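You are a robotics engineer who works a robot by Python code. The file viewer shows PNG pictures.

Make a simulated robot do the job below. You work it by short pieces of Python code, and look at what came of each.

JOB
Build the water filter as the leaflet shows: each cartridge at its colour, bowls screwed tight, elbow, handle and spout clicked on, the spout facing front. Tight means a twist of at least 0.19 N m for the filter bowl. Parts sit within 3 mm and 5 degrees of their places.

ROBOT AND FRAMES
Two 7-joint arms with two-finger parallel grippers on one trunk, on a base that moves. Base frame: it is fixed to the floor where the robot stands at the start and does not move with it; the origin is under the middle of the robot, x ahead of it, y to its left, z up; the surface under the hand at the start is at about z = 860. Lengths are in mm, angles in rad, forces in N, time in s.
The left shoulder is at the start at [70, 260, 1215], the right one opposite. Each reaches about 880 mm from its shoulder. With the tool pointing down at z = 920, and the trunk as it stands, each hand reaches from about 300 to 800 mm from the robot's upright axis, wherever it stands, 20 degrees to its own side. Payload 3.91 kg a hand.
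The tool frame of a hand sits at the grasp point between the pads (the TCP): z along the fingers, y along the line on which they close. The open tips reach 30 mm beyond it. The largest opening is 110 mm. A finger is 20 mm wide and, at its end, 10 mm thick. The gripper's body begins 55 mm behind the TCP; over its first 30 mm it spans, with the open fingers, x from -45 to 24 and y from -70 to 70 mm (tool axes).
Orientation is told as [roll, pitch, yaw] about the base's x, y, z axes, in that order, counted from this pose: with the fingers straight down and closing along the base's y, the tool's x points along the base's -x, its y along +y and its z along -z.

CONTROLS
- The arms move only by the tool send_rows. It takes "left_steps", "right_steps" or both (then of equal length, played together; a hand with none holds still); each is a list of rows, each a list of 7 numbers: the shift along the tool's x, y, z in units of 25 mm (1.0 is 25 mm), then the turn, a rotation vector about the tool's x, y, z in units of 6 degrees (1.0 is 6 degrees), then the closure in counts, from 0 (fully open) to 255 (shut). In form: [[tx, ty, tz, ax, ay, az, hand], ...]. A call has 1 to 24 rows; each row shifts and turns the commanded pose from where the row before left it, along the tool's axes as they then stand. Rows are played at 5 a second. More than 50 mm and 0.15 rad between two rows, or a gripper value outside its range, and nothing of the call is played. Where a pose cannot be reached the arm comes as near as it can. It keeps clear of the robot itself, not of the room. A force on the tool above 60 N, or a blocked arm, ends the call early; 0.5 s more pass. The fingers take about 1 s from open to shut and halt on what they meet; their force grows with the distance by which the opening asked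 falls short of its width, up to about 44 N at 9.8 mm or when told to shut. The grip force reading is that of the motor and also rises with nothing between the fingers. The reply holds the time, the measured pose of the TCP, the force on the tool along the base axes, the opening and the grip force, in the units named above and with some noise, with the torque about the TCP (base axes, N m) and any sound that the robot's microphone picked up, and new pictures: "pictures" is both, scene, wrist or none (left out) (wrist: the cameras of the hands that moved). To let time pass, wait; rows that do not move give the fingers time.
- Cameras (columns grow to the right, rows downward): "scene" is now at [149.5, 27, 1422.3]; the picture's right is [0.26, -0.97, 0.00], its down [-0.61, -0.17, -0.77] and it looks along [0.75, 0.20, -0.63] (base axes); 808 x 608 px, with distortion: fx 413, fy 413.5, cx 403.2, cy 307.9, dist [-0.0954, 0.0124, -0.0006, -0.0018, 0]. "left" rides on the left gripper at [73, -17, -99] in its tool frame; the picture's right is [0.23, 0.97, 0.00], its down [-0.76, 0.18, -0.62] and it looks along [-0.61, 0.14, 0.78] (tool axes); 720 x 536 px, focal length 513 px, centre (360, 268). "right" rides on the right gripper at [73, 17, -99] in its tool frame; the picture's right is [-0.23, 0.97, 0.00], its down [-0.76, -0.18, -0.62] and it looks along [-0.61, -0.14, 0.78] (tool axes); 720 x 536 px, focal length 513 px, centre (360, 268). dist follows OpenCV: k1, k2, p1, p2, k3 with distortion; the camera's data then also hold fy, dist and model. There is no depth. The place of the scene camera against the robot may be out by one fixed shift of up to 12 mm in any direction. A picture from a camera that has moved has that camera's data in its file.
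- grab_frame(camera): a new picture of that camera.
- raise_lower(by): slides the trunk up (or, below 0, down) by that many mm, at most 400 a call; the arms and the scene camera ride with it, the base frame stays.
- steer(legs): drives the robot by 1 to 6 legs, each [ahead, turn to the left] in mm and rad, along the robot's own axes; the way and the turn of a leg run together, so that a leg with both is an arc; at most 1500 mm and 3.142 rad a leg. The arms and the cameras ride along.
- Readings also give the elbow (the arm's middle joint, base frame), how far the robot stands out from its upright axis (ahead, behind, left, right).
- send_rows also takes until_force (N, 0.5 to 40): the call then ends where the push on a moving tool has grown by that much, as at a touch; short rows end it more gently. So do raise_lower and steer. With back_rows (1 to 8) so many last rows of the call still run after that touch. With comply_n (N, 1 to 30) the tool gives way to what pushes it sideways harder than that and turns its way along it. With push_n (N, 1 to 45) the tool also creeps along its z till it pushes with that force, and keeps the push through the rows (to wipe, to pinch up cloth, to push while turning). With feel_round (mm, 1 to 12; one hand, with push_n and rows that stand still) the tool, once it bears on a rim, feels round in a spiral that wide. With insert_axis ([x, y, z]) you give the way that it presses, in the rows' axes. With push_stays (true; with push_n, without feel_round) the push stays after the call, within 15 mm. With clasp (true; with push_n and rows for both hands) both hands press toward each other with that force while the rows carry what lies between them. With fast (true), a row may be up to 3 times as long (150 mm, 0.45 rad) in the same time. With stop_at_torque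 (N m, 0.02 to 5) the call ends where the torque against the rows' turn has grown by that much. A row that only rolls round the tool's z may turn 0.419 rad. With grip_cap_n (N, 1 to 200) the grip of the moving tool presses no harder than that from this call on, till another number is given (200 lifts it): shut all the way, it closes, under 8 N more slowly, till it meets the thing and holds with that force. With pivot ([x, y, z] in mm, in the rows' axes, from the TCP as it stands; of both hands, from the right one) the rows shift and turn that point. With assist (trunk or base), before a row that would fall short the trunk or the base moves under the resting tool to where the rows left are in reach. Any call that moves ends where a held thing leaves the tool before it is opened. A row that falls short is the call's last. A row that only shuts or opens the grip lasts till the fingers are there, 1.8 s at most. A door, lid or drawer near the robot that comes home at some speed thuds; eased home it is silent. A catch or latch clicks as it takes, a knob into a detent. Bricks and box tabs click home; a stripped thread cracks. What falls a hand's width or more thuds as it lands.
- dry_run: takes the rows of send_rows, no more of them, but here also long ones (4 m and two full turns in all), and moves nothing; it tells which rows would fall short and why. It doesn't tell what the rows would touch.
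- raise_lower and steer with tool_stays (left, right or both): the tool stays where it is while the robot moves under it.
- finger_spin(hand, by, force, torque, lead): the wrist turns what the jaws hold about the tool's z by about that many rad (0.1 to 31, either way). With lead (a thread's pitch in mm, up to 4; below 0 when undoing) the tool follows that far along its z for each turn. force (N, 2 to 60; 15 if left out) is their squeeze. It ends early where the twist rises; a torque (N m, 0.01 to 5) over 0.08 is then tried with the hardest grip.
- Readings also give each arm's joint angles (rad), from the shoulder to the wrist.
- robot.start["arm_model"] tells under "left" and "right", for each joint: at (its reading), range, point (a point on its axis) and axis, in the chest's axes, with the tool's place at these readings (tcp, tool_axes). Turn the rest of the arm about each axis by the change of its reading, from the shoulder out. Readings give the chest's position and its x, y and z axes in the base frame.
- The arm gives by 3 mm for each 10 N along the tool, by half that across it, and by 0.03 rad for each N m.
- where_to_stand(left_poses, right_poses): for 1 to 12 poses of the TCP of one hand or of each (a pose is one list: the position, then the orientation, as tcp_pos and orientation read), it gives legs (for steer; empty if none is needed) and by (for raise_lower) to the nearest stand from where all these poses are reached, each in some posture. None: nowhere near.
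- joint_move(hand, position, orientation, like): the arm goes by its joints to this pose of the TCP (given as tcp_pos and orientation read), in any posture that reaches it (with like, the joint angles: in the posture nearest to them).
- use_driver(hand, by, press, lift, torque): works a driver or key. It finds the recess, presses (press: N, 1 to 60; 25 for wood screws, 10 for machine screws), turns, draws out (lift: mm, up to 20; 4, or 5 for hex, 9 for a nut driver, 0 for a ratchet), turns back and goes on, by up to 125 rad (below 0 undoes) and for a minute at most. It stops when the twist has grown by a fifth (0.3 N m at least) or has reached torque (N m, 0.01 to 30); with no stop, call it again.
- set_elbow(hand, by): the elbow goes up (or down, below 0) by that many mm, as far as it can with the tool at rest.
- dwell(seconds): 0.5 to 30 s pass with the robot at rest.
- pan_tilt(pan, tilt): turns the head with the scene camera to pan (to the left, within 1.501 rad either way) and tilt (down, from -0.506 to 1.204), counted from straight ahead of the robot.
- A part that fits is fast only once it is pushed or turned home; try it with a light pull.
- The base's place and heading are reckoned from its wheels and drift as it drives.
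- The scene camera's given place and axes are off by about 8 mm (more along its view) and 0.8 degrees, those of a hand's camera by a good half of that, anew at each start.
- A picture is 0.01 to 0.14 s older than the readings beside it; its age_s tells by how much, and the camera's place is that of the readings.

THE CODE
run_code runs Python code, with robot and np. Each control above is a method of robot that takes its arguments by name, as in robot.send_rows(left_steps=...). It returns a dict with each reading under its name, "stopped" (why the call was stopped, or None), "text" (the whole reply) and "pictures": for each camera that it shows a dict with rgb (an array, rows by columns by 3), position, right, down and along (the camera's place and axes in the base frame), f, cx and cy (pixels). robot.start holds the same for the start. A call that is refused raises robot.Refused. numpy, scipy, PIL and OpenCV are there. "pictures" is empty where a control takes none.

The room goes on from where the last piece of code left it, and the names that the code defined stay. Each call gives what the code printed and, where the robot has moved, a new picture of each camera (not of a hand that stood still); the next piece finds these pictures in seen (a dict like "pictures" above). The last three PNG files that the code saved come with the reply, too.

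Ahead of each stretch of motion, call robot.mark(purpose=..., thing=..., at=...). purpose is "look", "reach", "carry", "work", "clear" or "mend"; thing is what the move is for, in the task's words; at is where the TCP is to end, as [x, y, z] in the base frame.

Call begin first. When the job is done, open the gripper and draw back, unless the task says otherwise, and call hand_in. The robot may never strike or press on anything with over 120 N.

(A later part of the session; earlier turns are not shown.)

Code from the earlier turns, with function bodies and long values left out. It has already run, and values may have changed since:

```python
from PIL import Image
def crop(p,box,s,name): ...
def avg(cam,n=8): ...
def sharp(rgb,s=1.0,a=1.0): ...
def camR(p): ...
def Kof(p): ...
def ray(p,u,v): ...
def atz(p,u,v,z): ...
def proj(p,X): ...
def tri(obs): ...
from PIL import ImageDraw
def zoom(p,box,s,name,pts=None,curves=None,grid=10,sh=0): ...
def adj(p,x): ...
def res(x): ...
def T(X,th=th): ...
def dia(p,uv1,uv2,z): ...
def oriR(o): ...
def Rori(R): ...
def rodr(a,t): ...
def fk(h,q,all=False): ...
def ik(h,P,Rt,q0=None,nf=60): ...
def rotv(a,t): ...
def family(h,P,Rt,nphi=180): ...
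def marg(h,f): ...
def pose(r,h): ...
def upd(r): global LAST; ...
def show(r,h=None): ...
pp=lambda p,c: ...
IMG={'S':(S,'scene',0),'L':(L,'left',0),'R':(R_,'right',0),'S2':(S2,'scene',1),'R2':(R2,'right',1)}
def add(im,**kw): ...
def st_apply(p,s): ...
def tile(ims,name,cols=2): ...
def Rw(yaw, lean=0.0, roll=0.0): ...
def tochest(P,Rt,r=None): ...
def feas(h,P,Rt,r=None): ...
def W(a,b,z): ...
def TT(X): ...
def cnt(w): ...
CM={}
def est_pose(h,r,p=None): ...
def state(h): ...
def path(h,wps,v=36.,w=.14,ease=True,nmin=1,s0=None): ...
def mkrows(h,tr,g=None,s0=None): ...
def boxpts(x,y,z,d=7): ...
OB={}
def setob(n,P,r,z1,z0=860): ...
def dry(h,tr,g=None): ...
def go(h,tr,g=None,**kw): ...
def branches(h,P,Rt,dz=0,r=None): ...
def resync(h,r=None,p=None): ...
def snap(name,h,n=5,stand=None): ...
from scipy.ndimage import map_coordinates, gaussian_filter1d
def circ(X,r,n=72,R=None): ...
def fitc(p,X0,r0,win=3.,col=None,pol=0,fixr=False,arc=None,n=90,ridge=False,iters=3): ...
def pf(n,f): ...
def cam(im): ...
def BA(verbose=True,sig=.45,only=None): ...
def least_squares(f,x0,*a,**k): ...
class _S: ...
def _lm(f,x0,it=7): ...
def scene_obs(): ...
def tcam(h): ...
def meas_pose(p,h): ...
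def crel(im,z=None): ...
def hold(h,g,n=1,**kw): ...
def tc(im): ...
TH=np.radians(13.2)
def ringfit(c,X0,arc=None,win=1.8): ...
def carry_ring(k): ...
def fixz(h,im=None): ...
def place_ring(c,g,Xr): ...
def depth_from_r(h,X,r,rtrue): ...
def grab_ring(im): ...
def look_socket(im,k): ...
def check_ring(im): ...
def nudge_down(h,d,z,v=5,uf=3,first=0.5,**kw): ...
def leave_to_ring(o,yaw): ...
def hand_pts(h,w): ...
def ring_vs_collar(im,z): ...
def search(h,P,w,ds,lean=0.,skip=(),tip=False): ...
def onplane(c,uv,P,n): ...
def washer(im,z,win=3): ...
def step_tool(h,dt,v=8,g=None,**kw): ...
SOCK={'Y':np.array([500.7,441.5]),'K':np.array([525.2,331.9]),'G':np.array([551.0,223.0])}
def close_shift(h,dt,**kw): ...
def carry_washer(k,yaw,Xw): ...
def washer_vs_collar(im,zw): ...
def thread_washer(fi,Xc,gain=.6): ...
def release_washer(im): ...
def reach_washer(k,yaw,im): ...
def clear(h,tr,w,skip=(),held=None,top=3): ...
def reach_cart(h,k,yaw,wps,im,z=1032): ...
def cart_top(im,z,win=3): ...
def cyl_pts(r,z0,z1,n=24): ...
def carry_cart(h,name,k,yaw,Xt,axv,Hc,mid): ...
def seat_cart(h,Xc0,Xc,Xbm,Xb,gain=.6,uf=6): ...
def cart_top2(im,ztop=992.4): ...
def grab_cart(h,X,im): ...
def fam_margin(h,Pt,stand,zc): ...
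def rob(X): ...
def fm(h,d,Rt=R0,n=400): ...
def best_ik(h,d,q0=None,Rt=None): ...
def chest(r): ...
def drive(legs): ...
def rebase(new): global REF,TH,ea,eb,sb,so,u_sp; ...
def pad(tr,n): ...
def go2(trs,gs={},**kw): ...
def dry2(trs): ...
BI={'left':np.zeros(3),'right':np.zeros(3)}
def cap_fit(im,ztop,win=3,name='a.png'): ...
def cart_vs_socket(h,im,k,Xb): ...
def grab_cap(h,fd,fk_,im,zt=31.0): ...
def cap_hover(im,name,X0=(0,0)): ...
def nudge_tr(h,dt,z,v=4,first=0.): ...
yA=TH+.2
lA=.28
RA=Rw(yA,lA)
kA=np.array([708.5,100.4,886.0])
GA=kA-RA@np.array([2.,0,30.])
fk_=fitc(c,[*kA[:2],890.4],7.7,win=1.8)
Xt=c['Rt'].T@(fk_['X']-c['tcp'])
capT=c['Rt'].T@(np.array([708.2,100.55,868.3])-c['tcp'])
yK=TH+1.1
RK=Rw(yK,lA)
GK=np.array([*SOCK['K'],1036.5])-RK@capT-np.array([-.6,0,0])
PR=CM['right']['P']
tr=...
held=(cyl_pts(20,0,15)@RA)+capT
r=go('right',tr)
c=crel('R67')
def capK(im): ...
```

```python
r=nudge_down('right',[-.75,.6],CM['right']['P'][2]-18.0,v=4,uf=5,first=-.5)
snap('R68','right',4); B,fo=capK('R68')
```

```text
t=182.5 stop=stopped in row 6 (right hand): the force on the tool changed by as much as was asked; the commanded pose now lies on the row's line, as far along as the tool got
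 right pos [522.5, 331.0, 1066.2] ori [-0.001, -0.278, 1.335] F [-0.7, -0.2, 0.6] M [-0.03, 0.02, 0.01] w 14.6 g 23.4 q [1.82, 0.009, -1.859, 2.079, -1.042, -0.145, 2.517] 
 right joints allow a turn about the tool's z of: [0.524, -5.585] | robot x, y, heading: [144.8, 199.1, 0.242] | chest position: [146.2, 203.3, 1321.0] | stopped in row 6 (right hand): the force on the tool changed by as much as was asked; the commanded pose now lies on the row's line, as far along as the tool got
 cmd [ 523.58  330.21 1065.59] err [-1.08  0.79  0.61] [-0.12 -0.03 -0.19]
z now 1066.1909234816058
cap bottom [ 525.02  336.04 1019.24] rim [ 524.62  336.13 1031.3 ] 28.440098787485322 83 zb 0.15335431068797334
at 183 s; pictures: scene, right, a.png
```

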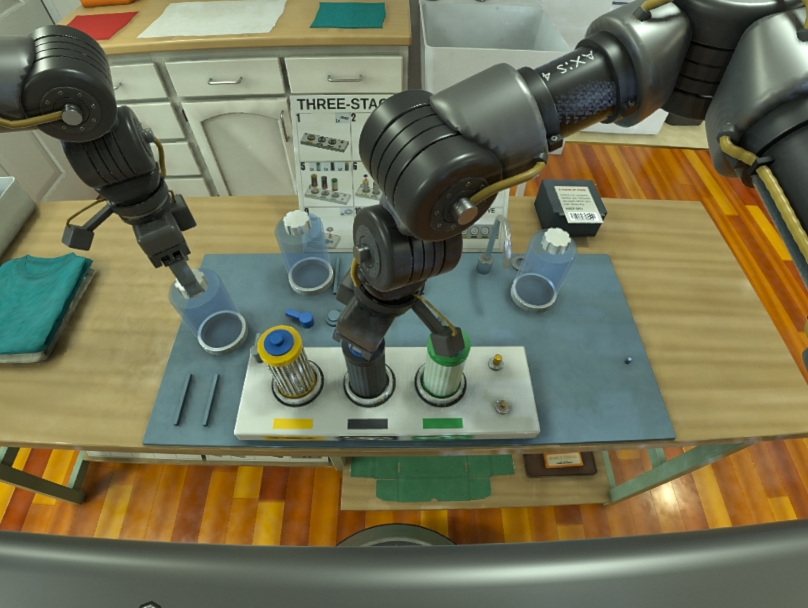

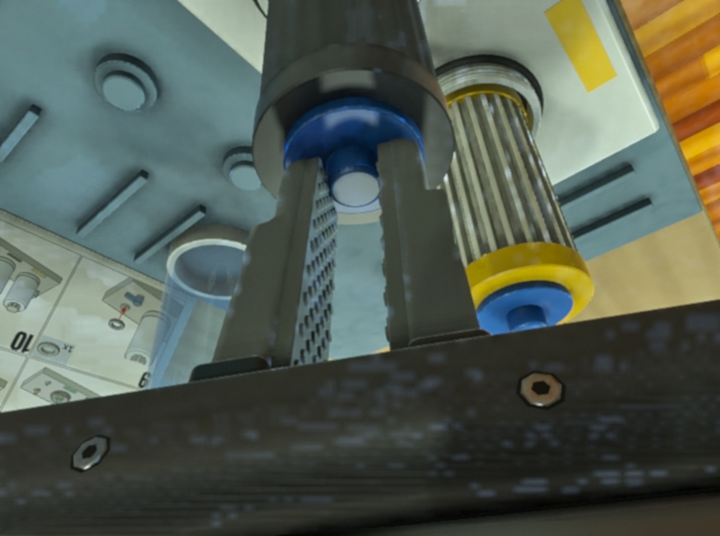

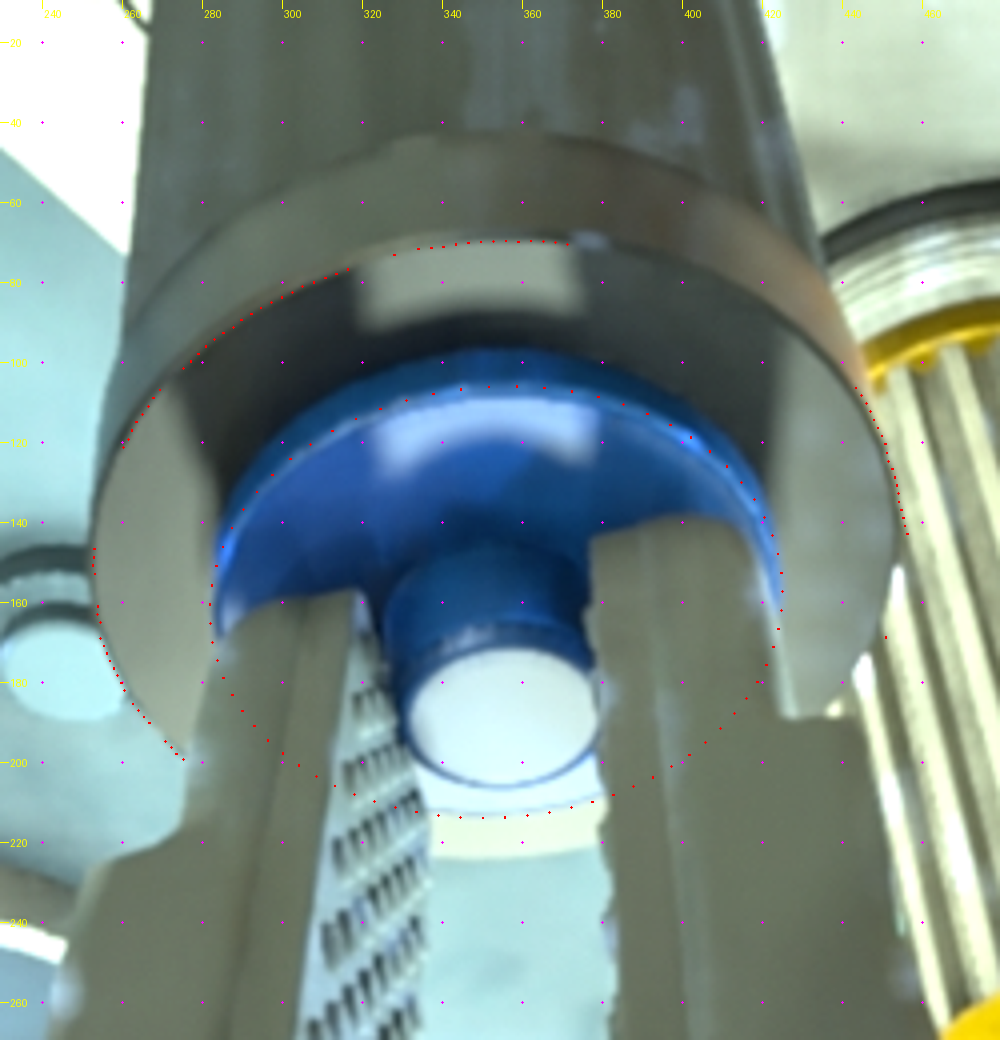

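```python
def rect(p,z,c,half,res=.1,name=None,grid=10):
    xs=np.arange(-half,half,res); X,Y=np.meshgrid(xs,xs,indexing='ij')
    pts=np.stack([c[0]+X.ravel(),c[1]+Y.ravel(),np.full(X.size,z)],1); uv=proj(p,pts)
    im=np.stack([map_coordinates(p['rgb'][...,k].astype(float),[uv[:,1],uv[:,0]],order=1) for k in range(3)],-1).reshape(*X.shape,3).astype('uint8')
    I=Image.fromarray(im); d=ImageDraw.Draw(I); n=len(xs)
    for g in np.arange(-(half//grid)*grid,half,grid):
        for g2 in np.arange(-(half//grid)*grid,half,grid):
            a,b=(g+half)/res,(g2+half)/res; d.ellipse([a-1.5,b-1.5,a+1.5,b+1.5],fill=(255,0,255))
    if name: I.save(name)
    return I   # rows: +x downward, columns: +y to the right
snap('L68','left',5); P,Rt=meas_pose(IMG['L68'][0],'left'); print(P); t=tc('L68'); zk=P[2]-1028.5
I=rect(t,zk,(0,0),45,.1); d=ImageDraw.Draw(I); 
for rr in (19,21): d.ellipse([450-rr*10,450-rr*10,450+rr*10,450+rr*10],outline=(255,0,0))
I.save('a.png')
fb=fitc(t,[0,0,zk+17.5],40,win=4,arc=[(95,265)],n=200); print(fb['X'],fb['r'],fb['inl'])
zoom(t,(220,0,520,260),3.5,'b.png',curves=[fb['E']],grid=20)
```

```text
[ 571.42  621.54 1065.94]
[-1.37  1.05 54.94] 40.96432203424711 12
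at 183 s; pictures: a.png, b.png
```

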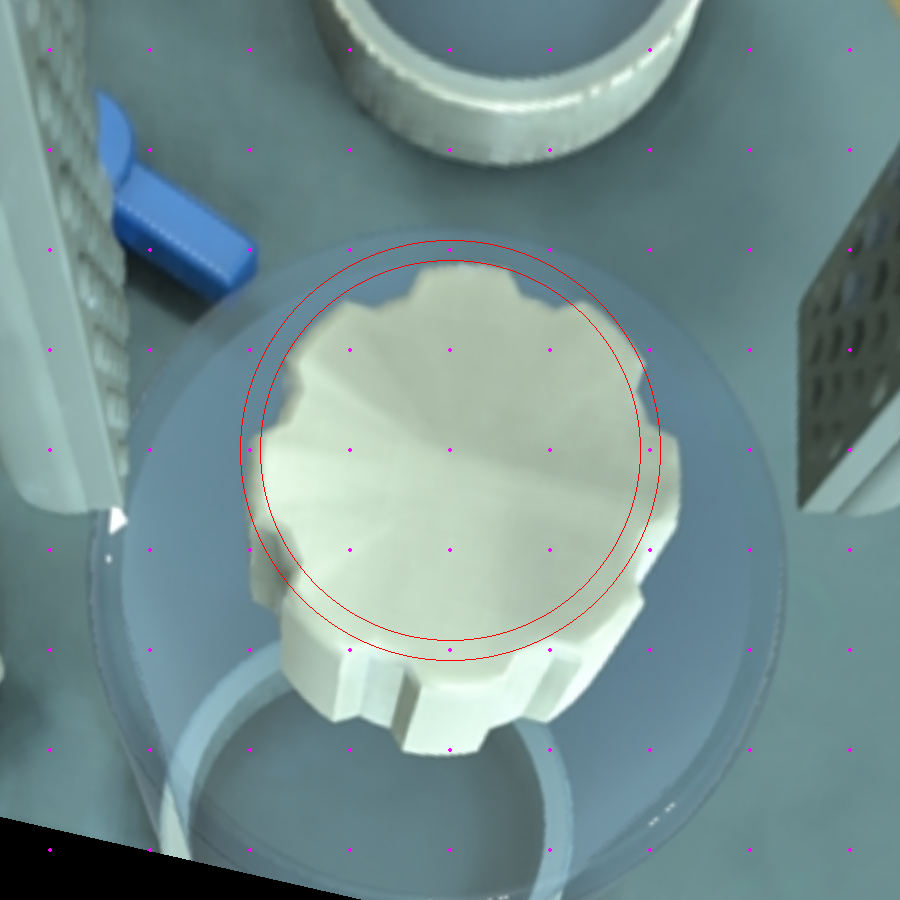

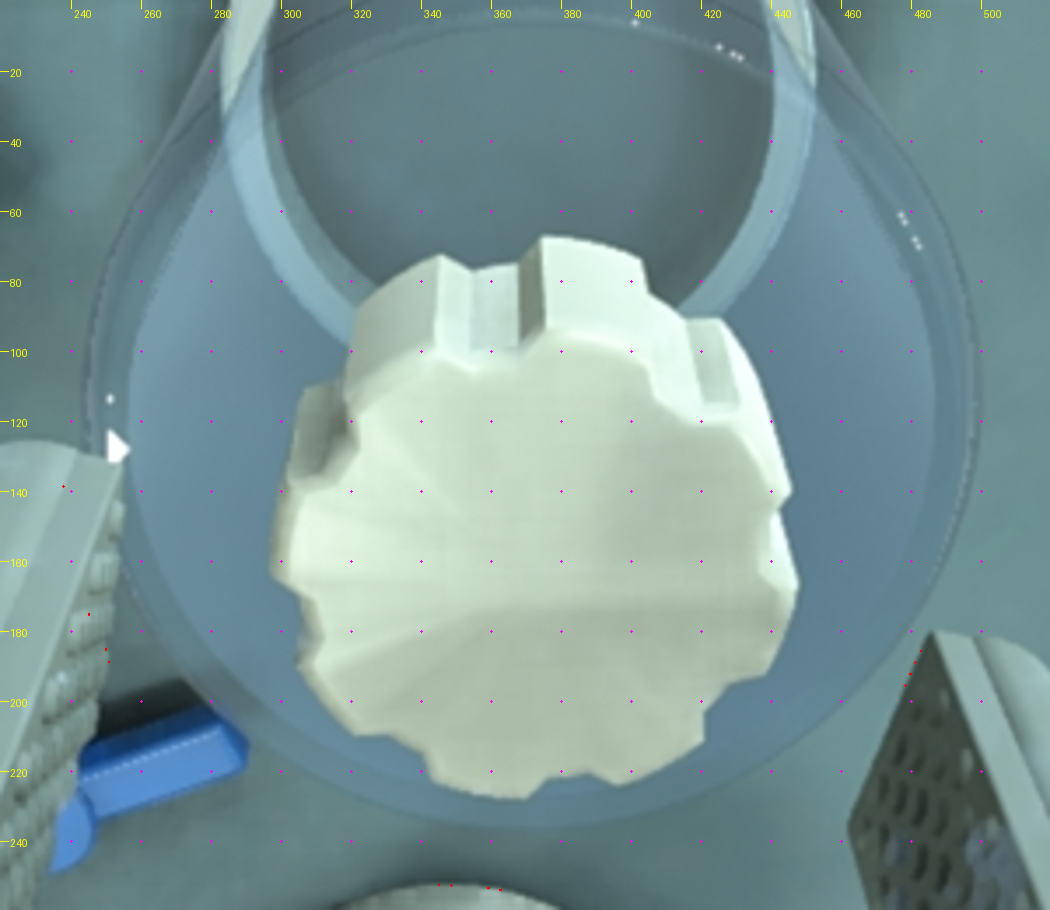

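```python
def knob_fit(im,ztop=1028.5,X0=None,name='a.png',t=None,P=None):
    h=IMG[im][1]; P,Rt=meas_pose(IMG[im][0],h); t=tc(im); z=P[2]-ztop
    img=t['rgb'].astype(float); X=np.array([*(X0 if X0 is not None else (0,0)),z],float)
    th=np.radians(np.arange(88,272,1.)); d=np.stack([np.cos(th),np.sin(th),0*th],1); rs=np.arange(13,27,.05)
    uv=proj(t,(X+d[:,None]*rs[None,:,None]).reshape(-1,3))
    pr=np.stack([map_coordinates(img[...,c],[uv[:,1],uv[:,0]],order=1) for c in range(3)],-1).reshape(len(th),len(rs),3)
    g=-gaussian_filter1d(pr[...,0]+.5*pr[...,1],4,axis=1,order=1); j=g.argmax(1); E=X+d*rs[j][:,None]
    def prof(a,ph,R,dr):
        u=np.abs((a-ph+np.pi/8)%(np.pi/4)-np.pi/8); return R-dr*np.clip((u-np.radians(11.5))/np.radians(4.5),0,1)
    def f(x):
        a=np.arctan2(E[:,1]-x[1],E[:,0]-x[0]); return np.hypot(E[:,0]-x[0],E[:,1]-x[1])-prof(a,x[3],x[2],x[4])
    best=min((least_squares(f,[X[0]+dx,X[1],21,ph,2.3],loss='cauchy',f_scale=.2) for ph in np.radians([0,11,22,33]) for dx in(-2,0,2)),key=lambda s:s.cost); x=best.x
    a=np.linspace(0,2*np.pi,200); rr=prof(a,x[3],x[2],x[4]); C=np.stack([x[0]+rr*np.cos(a),x[1]+rr*np.sin(a),0*a+z],1)
    Xk=np.array([x[0],x[1],z]); ph=(x[3]+np.pi/8)%(np.pi/4)-np.pi/8
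    print(h,P,'knob',Xk,'R %.2f phase %.1f deg depth %.2f inl %d'%(x[2],np.degrees(ph),x[4],(np.abs(best.fun)<.3).sum()),'if R=21:',depth_from_r(h,Xk,x[2],21))
    zf=P[2]-885.3; v=Rt.T@np.array([0,0,-1.]); Xf=Xk+v*(zf-z)
    fi=fitc(t,Xf,37,win=3,arc=[(75,140),(220,285)],pol=1,n=240); fo=fitc(t,fi['X'],43,win=2.5,arc=[(75,140),(220,285)],pol=-1,n=240)
    print('  foot expected',Xf,'inner',fi['X'],'%.2f'%fi['r'],fi['inl'],'outer',fo['X'],'%.2f'%fo['r'],fo['inl'])
    zoom(t,(220,0,500,280),3.5,name,curves=[proj(t,C),fi['E'],fo['E']],grid=20); return Xk,x[2],ph,fi,fo
Xk,Rk,ph,fi,fo=knob_fit('L68',X0=(2.5,1.7))
```

```text
left [ 571.42  621.54 1065.94] knob [ 2.99  1.43 37.44] R 21.52 phase -0.1 deg depth 2.12 inl 163 if R=21: [ 4.61  0.95 34.21]
  foot expected [  3.03   2.27 180.64] inner [  2.63   2.08 180.64] 37.00 72 outer [  3.06   2.15 180.64] 42.79 66
at 183 s; pictures: a.png
```

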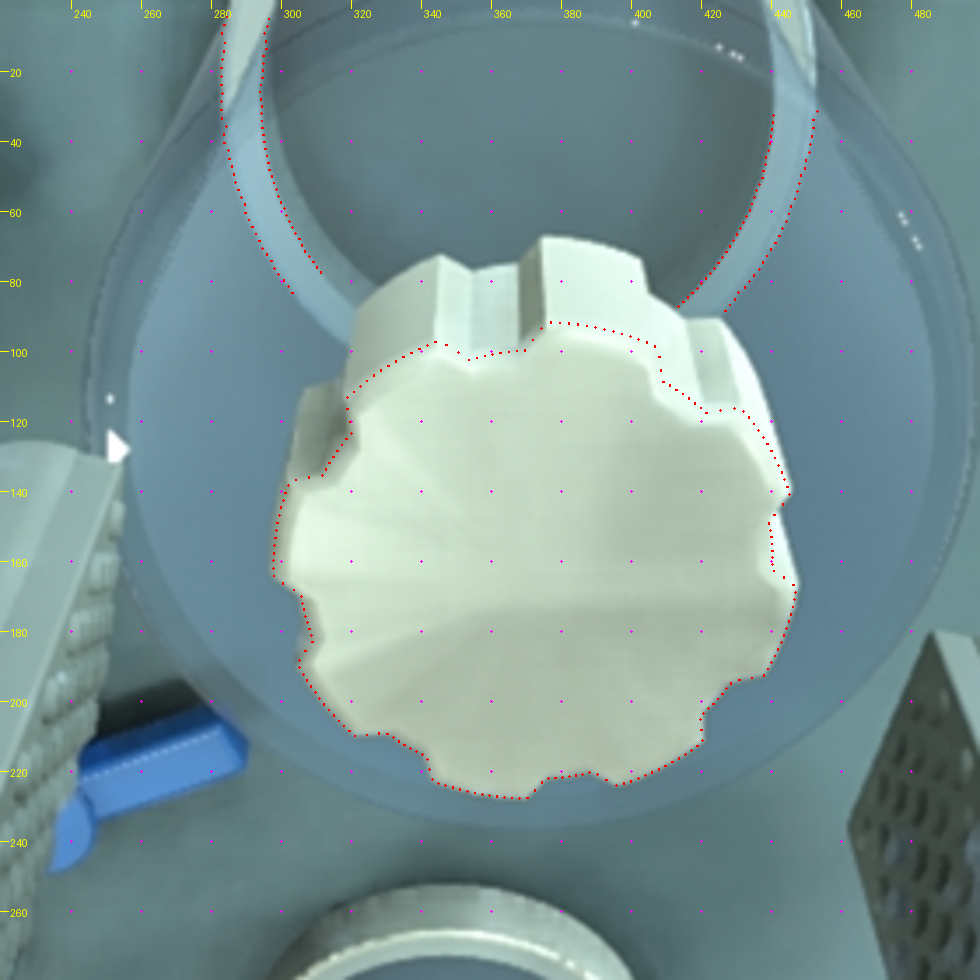

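```python
t=tc('L68')
for dz in (14,16,17,18,20): print(dz,proj(t,[Xk+[21.5,0,dz]]))
setob('capK',SOCK['K'],20,1034.5); setob('capKk',SOCK['K'],8,1042.5)
PR=CM['right']['P']; yR=TH+3.0
HR=np.array([*OB['bowlR'][:2],1067])-BI['right']
print(feas('right',HR,Rw(yR)), feas('right',HR+[0,0,165],Rw(yR)), feas('right',np.array([*SOCK['G'],1230]),Rw(TH+5.3)),feas('right',np.array([*SOCK['G'],1085]),Rw(TH+5.3)))
tr=path('right',[(PR+[0,-3,24],),(PR+[60,-85,40],yK+.6,.18),(HR+[-30,10,25],yR-.25,0.),(HR,yR,0.)],v=34)
Xb=np.array([2.9,1.5,0]); GL=CM['left']['P']+Rw(CM['left']['yaw'])@Xb*.9; GL[2]=1044.5
tl=path('left',[(GL+[0,0,14],),(GL,)],v=8)
print(len(tr),clear('right',tr[1:],50,top=6)); print(dry2({'left':tl,'right':tr}))
```

```text
14 [[389.65  75.82]]
16 [[389.31  73.48]]
17 [[389.15  72.33]]
18 [[388.99  71.19]]
20 [[388.66  68.95]]
(array([ 1.88,  0.43, -2.19,  1.43, -1.13,  0.35, -0.44]), np.float64(0.33977780298313065)) (array([ 2.22,  0.35, -2.3 ,  1.37, -1.23,  0.68, -0.51]), np.float64(0.23424865101679937)) (array([ 2.41,  0.16, -2.03,  2.11, -0.88,  0.56, -1.77]), np.float64(0.4022671667926807)) (array([ 2.07,  0.08, -2.12,  2.15, -0.89,  0.17, -1.75]), np.float64(0.3646733170213907))
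17 [('bowlRk', (8, 15)), ('bowlR', (25, 15)), ('capKk', (29, 0)), ('spout5', (30, 11)), ('capGk', (32, 4)), ('capK', (32, 0))]
every row is in reach
at 183 s; pictures: scene
```

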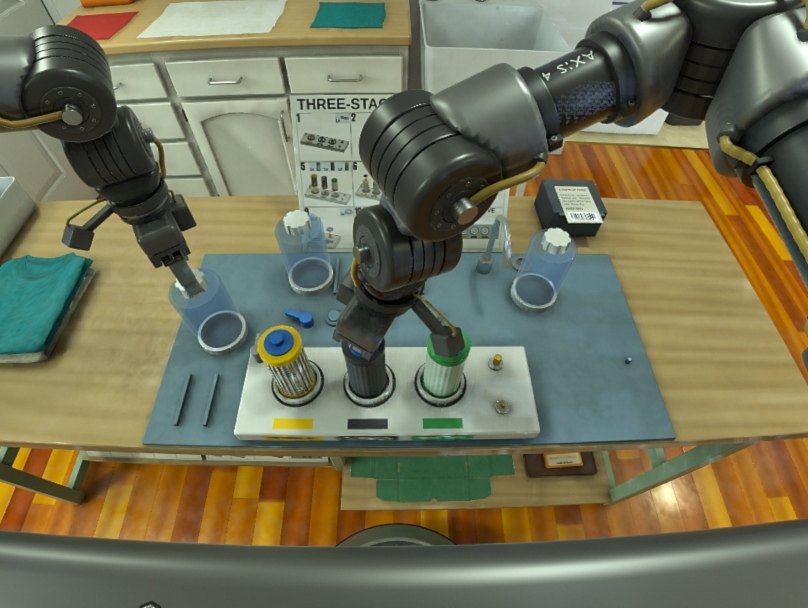

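```python
robot.mark(purpose='clear',thing='blue cap',at=[float(x) for x in CM['right']['P']])
r=hold('right',cnt(30))
GL[2]=1042.5; tl=path('left',[(GL+[0,0,14],),(GL,)],v=6)
robot.mark(purpose='reach',thing='filter bowls',at=[float(x) for x in GL])
r=go2({'left':tl,'right':tr},{'left':np.linspace(cnt(62),cnt(54),len(tl)),'right':np.concatenate([[cnt(30)],np.linspace(cnt(30),cnt(60),8)])})
snap('L69','left',5); snap('R69','right',5); snap('S69','scene',4)
Xk,Rk,ph,fi,fo=knob_fit('L69')
XkR,RkR,phR,fiR,foR=knob_fit('R69',name='b.png')
```

```text
t=183.1 stop=None
 right pos [523.8, 329.5, 1065.6] ori [-0.001, -0.278, 1.335] F [0.0, 1.1, 0.6] M [0.01, -0.05, 0.01] w 30.3 g 0.1 q [1.82, 0.009, -1.859, 2.084, -1.044, -0.147, 2.52] 
 right joints allow a turn about the tool's z of: [0.524, -5.585] | robot x, y, heading: [144.8, 199.1, 0.242] | chest position: [146.2, 203.2, 1321.0]
 cmd [ 523.58  330.21 1066.19] err [ 0.22 -0.71 -0.59] [-0.12 -0.03 -0.19]
t=187.0 stop=None
 left pos [570.9, 622.8, 1042.8] ori [-0.005, -0.001, -0.765] F [0.2, -0.2, 0.2] M [0.01, 0.01, 0.02] w 54.4 g 0.1 q [1.847, 0.696, -2.086, 1.829, -1.192, 0.126, 1.672]
 right pos [793.3, 81.2, 1067.8] ori [0.003, 0.0, -3.048] F [0.1, 0.9, -0.3] M [0.01, -0.02, -0.02] w 59.6 g 0.0 q [1.876, 0.435, -2.169, 1.438, -1.145, 0.332, -0.436] 
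 left joints allow a turn about the tool's z of: [4.712, -1.396] | right joints allow a turn about the tool's z of: [3.491, -2.618] | robot x, y, heading: [144.8, 199.1, 0.242] | chest position: [146.0, 201.8, 1323.3]
left err [-0.33 -2.23  0.3 ] [-0.25  0.16 -0.18]
right err [-0.83 -1.79  0.8 ] [-0.17 -0.02 -0.16]
left [ 571.46  623.47 1043.93] knob [ 0.12 -0.28 15.43] R 21.60 phase -0.0 deg depth 2.10 inl 134 if R=21: [ 2.07 -0.77 12.32]
  foot expected [  0.33   0.61 158.63] inner [  0.08   0.48 158.63] 37.17 81 outer [  0.51   0.6  158.63] 42.96 81
right [ 793.36   81.04 1068.32] knob [-0.4  -1.37 39.82] R 21.97 phase 12.8 deg depth 2.15 inl 120 if R=21: [ 2.65 -0.56 33.77]
  foot expected [ -0.53  -2.   183.02] inner [ -1.58  -2.14 183.02] 37.08 73 outer [ -1.03  -2.12 183.02] 42.99 68
at 187 s; pictures: scene, right, left, a.png, b.png
```

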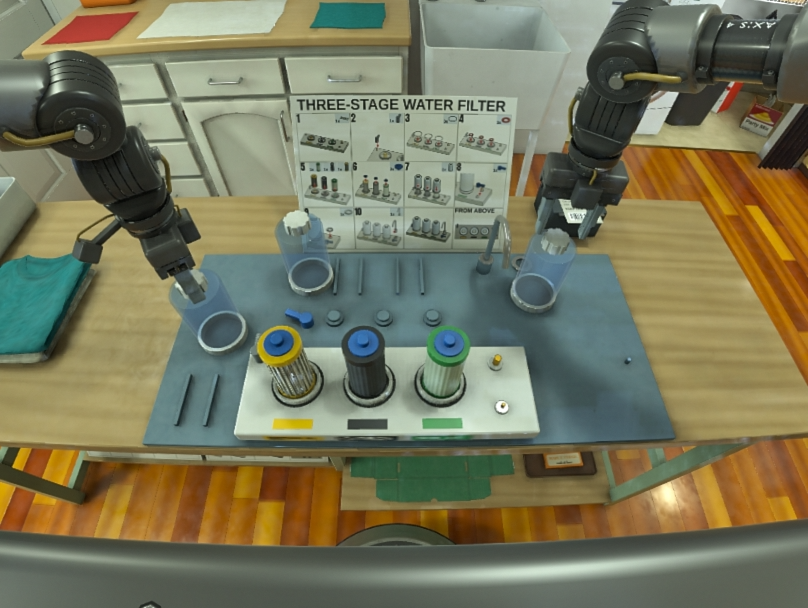

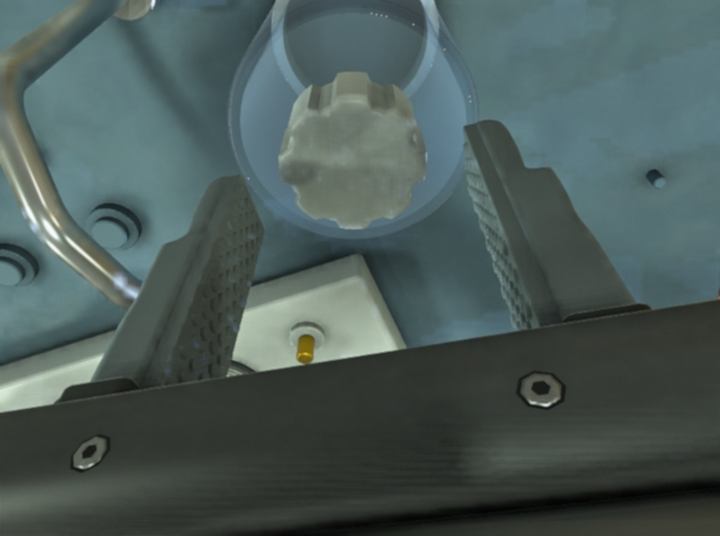

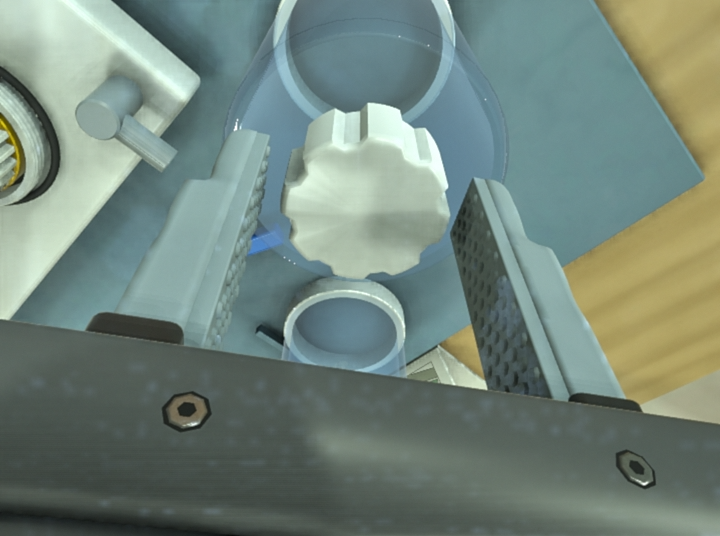

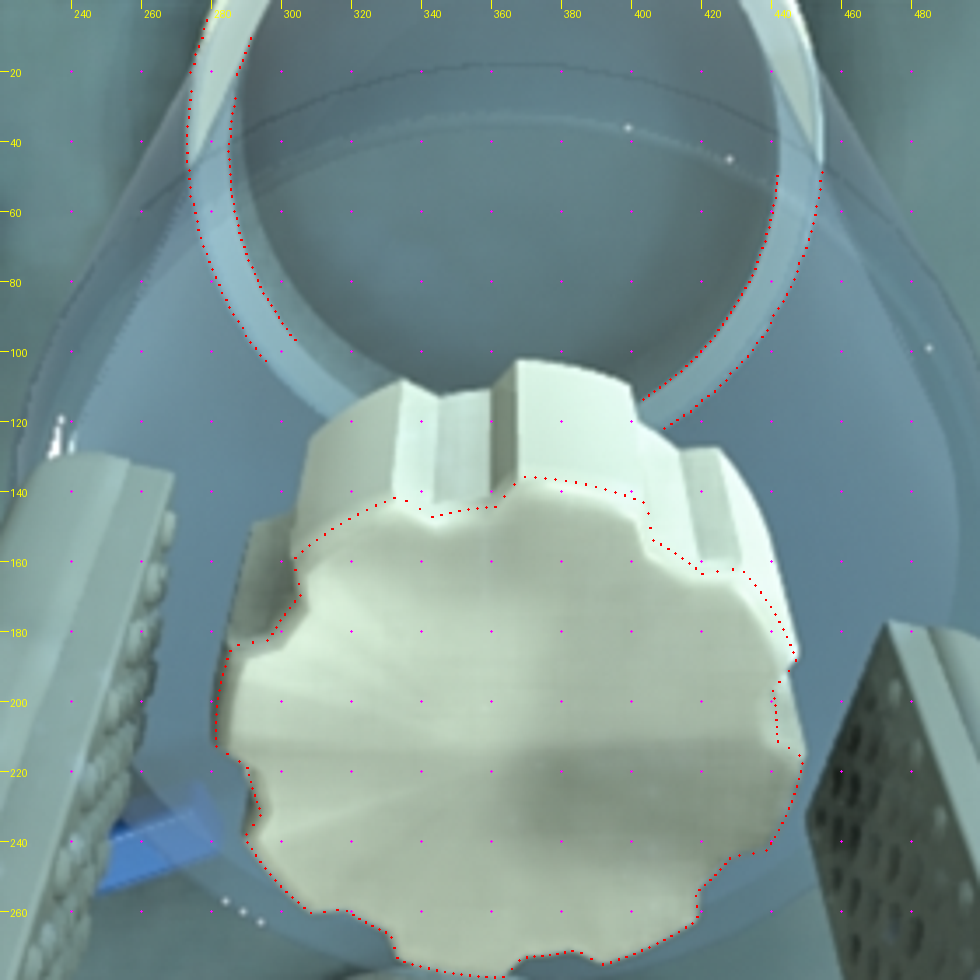

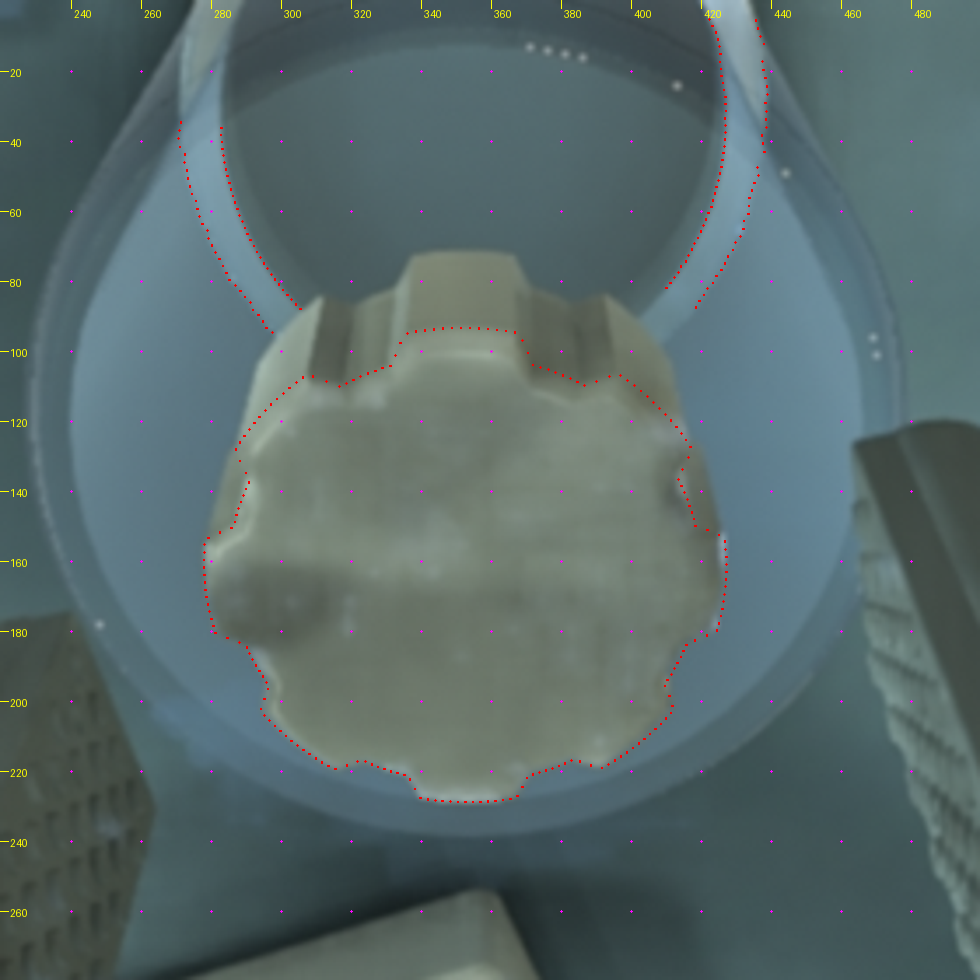

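```python
r=hold('left',255,grip_cap_n=200)
snap('L70','left',5); Xk,Rk,ph,fi,fo=knob_fit('L70')
P,Rt=meas_pose(IMG['L70'][0],'left'); zfL=P[2]-868.3; print('foot at tool z',zfL)
OB.pop('bowlL');OB.pop('bowlLk')
PL=CM['left']['P']; yl=TH-.85
SY=np.array([*SOCK['Y'],0])-np.array([-.5,-.8,0]); zc=1042.5+zfL   # TCP height at which the foot clears the cap's knob
tl=path('left',[(PL+[0,0,40],),(PL+[-6,-14,135],),(np.array([*(SY+(PL-SY)*.45)[:2],zc+14]),yl),(SY+[2,5,zc+12],yl),(SY+[0,0,zc-15],yl),(SY+[0,0,zc-50],yl)],v=34)
held=cyl_pts(43,36,zfL,40)
for s in tl: print(np.round(s,2),clear('left',[s],43,held=held,top=2))
print(dry('left',tl))
```

```text
t=188.9 stop=None
 left pos [570.9, 623.8, 1044.0] ori [-0.006, -0.001, -0.764] F [-0.1, -0.1, 1.3] M [0.01, -0.01, -0.02] w 42.4 g 43.9 q [1.847, 0.696, -2.084, 1.834, -1.194, 0.124, 1.677] 
 left joints allow a turn about the tool's z of: [4.712, -1.396] | robot x, y, heading: [144.8, 199.1, 0.242] | chest position: [146.1, 202.2, 1323.3]
 cmd [ 571.23  625.03 1042.5 ] err [-0.33 -1.23  1.5 ] [-0.29  0.2  -0.12]
left [ 570.9   623.58 1043.94] knob [-0.51  0.05 15.44] R 21.47 phase 0.3 deg depth 2.17 inl 121 if R=21: [ 1.03 -0.35 13.01]
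  foot expected [ -0.37   0.79 158.64] inner [ -0.14   0.43 158.64] 37.21 80 outer [  0.26   0.54 158.64] 43.01 81
foot at tool z 175.63712027104066
[ 571.23  625.03 1055.33   -0.76    0.  ] [('barb', (47, 0)), ('elbow', (62, 0))]
[ 571.23  625.03 1080.98   -0.76    0.  ] [('barb', (47, 0)), ('elbow', (62, 0))]
[ 570.55  623.48 1112.99   -0.76    0.  ] [('barb', (46, 0)), ('elbow', (60, 0))]
[ 568.7   619.17 1144.71   -0.76    0.  ] [('barb', (54, 0)), ('elbow', (65, 0))]
[ 565.5   611.66 1175.68   -0.76    0.  ] [('barb', (74, 0)), ('elbow', (81, 0))]
[ 558.37  593.73 1200.84   -0.73    0.  ] [('cartY', (88, 0)), ('barb', (92, 0))]
[ 548.75  568.97 1218.69   -0.67    0.  ] [('cartY', (63, 0)), ('capY', (71, 0))]
[ 537.94  541.14 1230.16   -0.62    0.  ] [('cartY', (40, 0)), ('capY', (45, 0))]
[ 526.29  511.43 1232.08   -0.61    0.  ] [('capY', (24, 0)), ('cartY', (25, 0))]
[ 514.5   481.61 1231.69   -0.61    0.  ] [('capYk', (14, 0)), ('capY', (22, 0))]
[ 502.69  451.84 1230.31   -0.61    0.  ] [('cartY', (24, 0)), ('capY', (25, 0))]
[ 500.27  445.79 1200.21   -0.61    0.  ] [('cartY', (14, 0)), ('capY', (22, 0))]
[ 500.27  445.79 1178.83   -0.61    0.  ] [('cartY', (14, 0)), ('capY', (22, 0))]
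[ 500.27  445.79 1168.14   -0.61    0.  ] [('cartY', (14, 0)), ('capY', (22, 0))]
every row is in reach
at 189 s; pictures: scene, left, a.png
```

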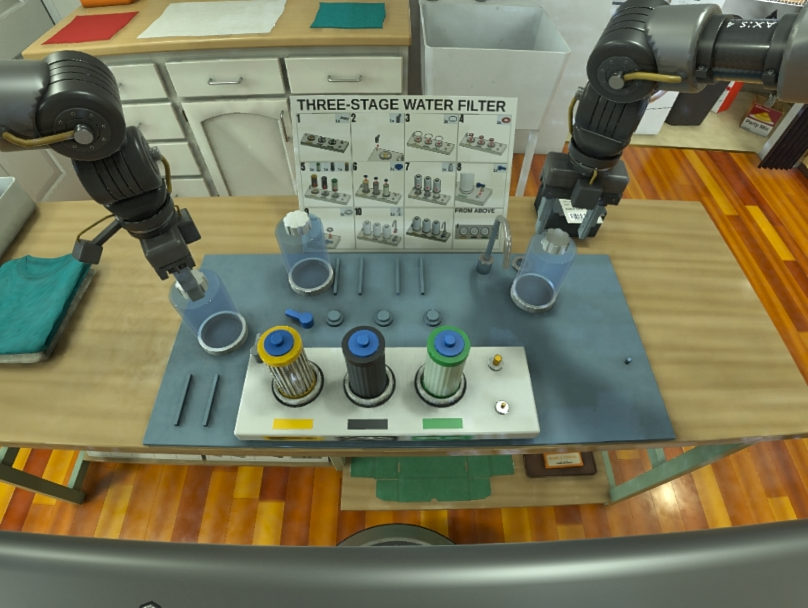

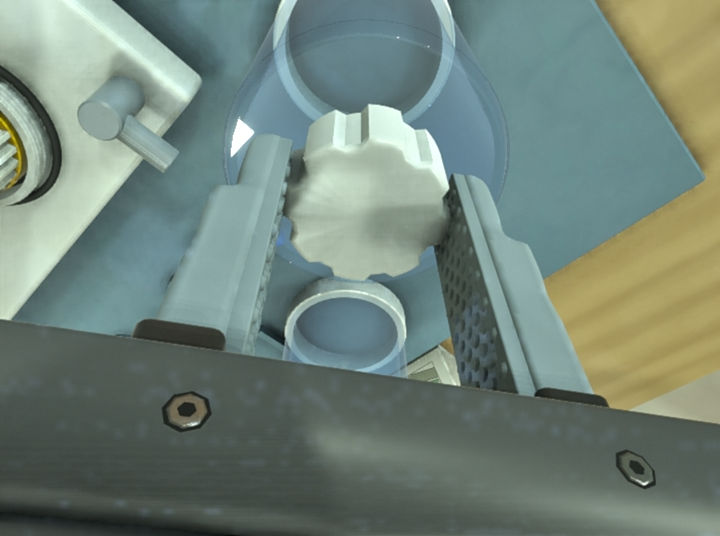

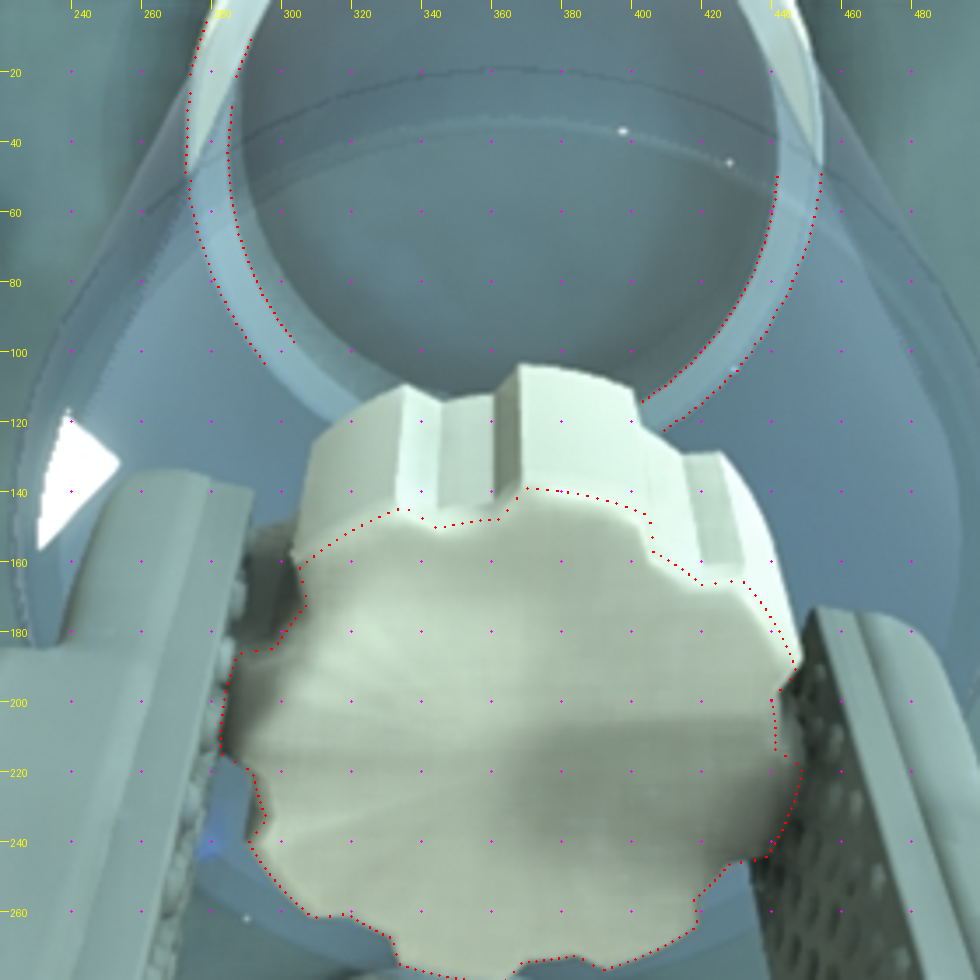

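```python
tl=path('left',[(PL+[0,0,40],),(PL+[-6,-14,135],),(np.array([*(SY+(PL-SY)*.45)[:2],zc+14]),yl),(SY+[2,5,zc+10],yl),(SY+[0,0,zc+2],yl)],v=32)
print(clear('left',tl,43,held=held,top=3))
robot.mark(purpose='carry',thing='filter bowl',at=[float(SY[0]),float(SY[1]),float(917+zfL)])
r=go('left',tl)
snap('L71','left',5); snap('S71','scene',5)
def foot_fit(im,zf,X0=(0,0),name='a.png',extra=()):
    h=IMG[im][1]; t=tc(im)
    fi=fitc(t,[*X0,zf-17],37.1,win=2.5,arc=[(75,140),(220,285)],pol=1,n=240); fo=fitc(t,fi['X'],43,win=2,arc=[(75,140),(220,285)],pol=-1,n=240)
    print('  foot inner',fi['X'],'%.2f'%fi['r'],fi['inl'],'outer',fo['X'],'%.2f'%fo['r'],fo['inl'])
    zoom(t,(240,0,480,160),4,name,curves=[fi['E'],fo['E'],*extra],grid=20); return fi,fo
P,Rt=meas_pose(IMG['L71'][0],'left'); t=tc('L71'); T_=lambda X:(np.array(X)-P)@Rt
fi,fo=foot_fit('L71',zfL,extra=[proj(t,T_(circ([*SOCK['Y'],1031.3],28.4)))]); print(P,T_([*SOCK['Y'],1031.3]))
```

```text
[('capYk', (15, 9)), ('cartY', (19, 12)), ('capY', (20, 10))]
t=192.1 stop=None
 left pos [499.2, 443.5, 1221.2] ori [-0.003, -0.003, -0.617] F [-0.5, 0.1, -0.8] M [0.02, 0.01, -0.01] w 42.4 g 43.9 q [2.295, 0.414, -1.904, 2.246, -1.127, 0.496, 2.552] 
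 left joints allow a turn about the tool's z of: [5.411, -0.349] | robot x, y, heading: [144.8, 199.1, 0.242] | chest position: [146.5, 201.7, 1321.7]
 cmd [ 500.27  445.79 1220.14] err [-1.07 -2.29  1.06] [-0.24 -0.04 -0.29]
  foot inner [ -0.25   0.46 158.64] 37.23 75 outer [ -0.06   0.68 158.64] 42.88 80
[ 498.41  443.4  1221.05] [  0.22   2.55 189.74]
at 192 s; pictures: scene, left, a.png
```

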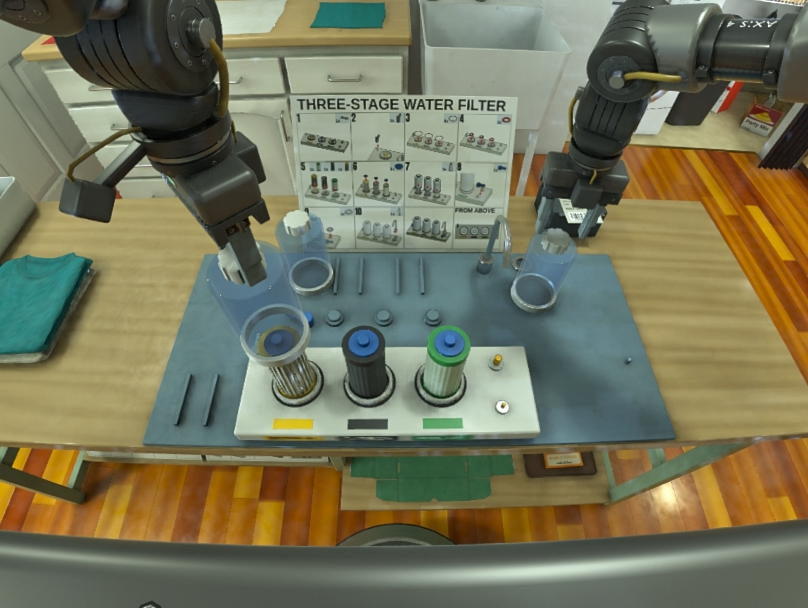

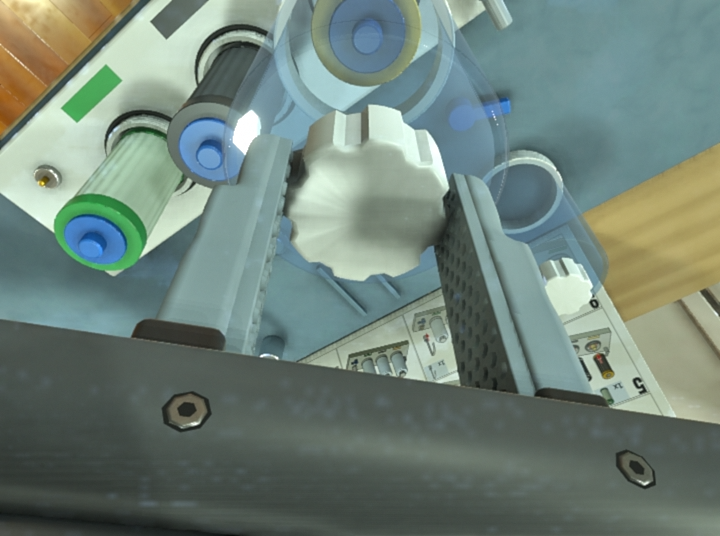

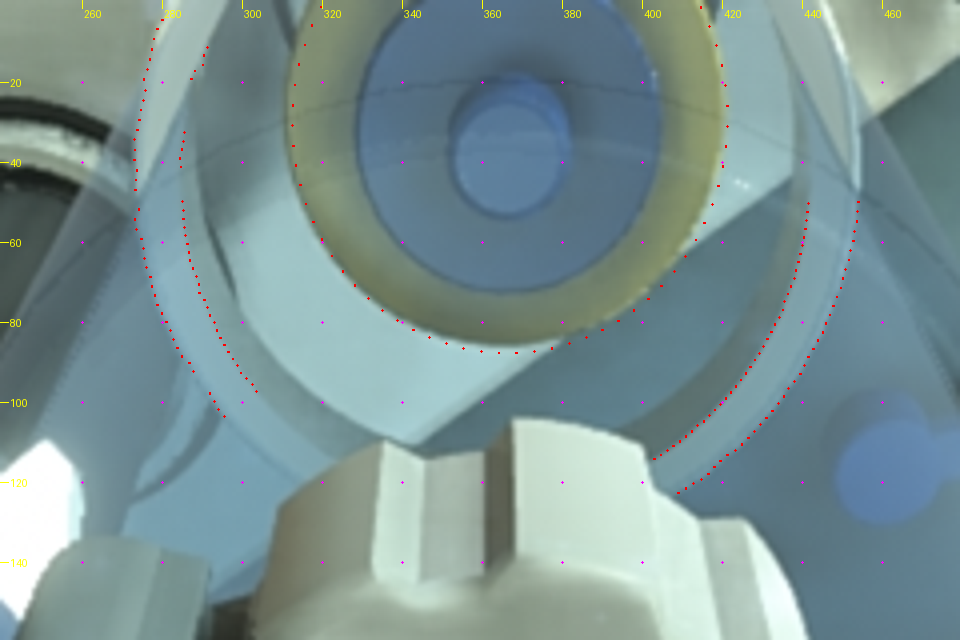

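```python
G=np.array([SY[0],SY[1]+.3,924+zfL])
tl=path('left',[(G,)],v=18)
r=go('left',tl)
snap('L72','left',6); snap('S72','scene',6)
P,Rt=meas_pose(IMG['L72'][0],'left'); t=tc('L72'); T_=lambda X:(np.array(X)-P)@Rt
fi,fo=foot_fit('L72',zfL,extra=[proj(t,T_(circ([*SOCK['Y'],1031.3],28.4)))]); print(P,T_([*SOCK['Y'],1031.3]),T_([*SOCK['Y'],919.5]))
F=P+Rt@np.array([0,.5,zfL]); print('foot centre',F,'sock',SOCK['Y'])
s=cam('S72'); zoom(s,(255,345,345,420),11,'b.png',curves=[proj(s,circ(F,43)),proj(s,circ([*SOCK['Y'],907],41.4))],grid=10,sh=.6)
```

```text
t=194.2 stop=None
 left pos [499.3, 444.5, 1101.0] ori [-0.003, -0.003, -0.617] F [-0.1, 0.1, -2.0] M [-0.02, 0.0, -0.04] w 42.4 g 43.9 q [2.037, 0.361, -2.028, 2.286, -1.077, 0.152, 2.58] 
 left joints allow a turn about the tool's z of: [5.585, -0.349] | robot x, y, heading: [144.8, 199.1, 0.242] | chest position: [147.1, 203.1, 1321.1]
 cmd [ 500.27  446.09 1099.64] err [-0.97 -1.59  1.36] [-0.24 -0.04 -0.29]
  foot inner [ -0.27   0.44 158.64] 37.23 36 outer [ -0.36   0.82 158.64] 42.94 36
[ 498.78  444.85 1102.05] [-0.64  0.86 70.74] [ -0.51   1.13 182.54]
foot centre [498.99 444.78 926.41] sock [499.77 444.99]
at 194 s; pictures: scene, left, a.png, b.png
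```

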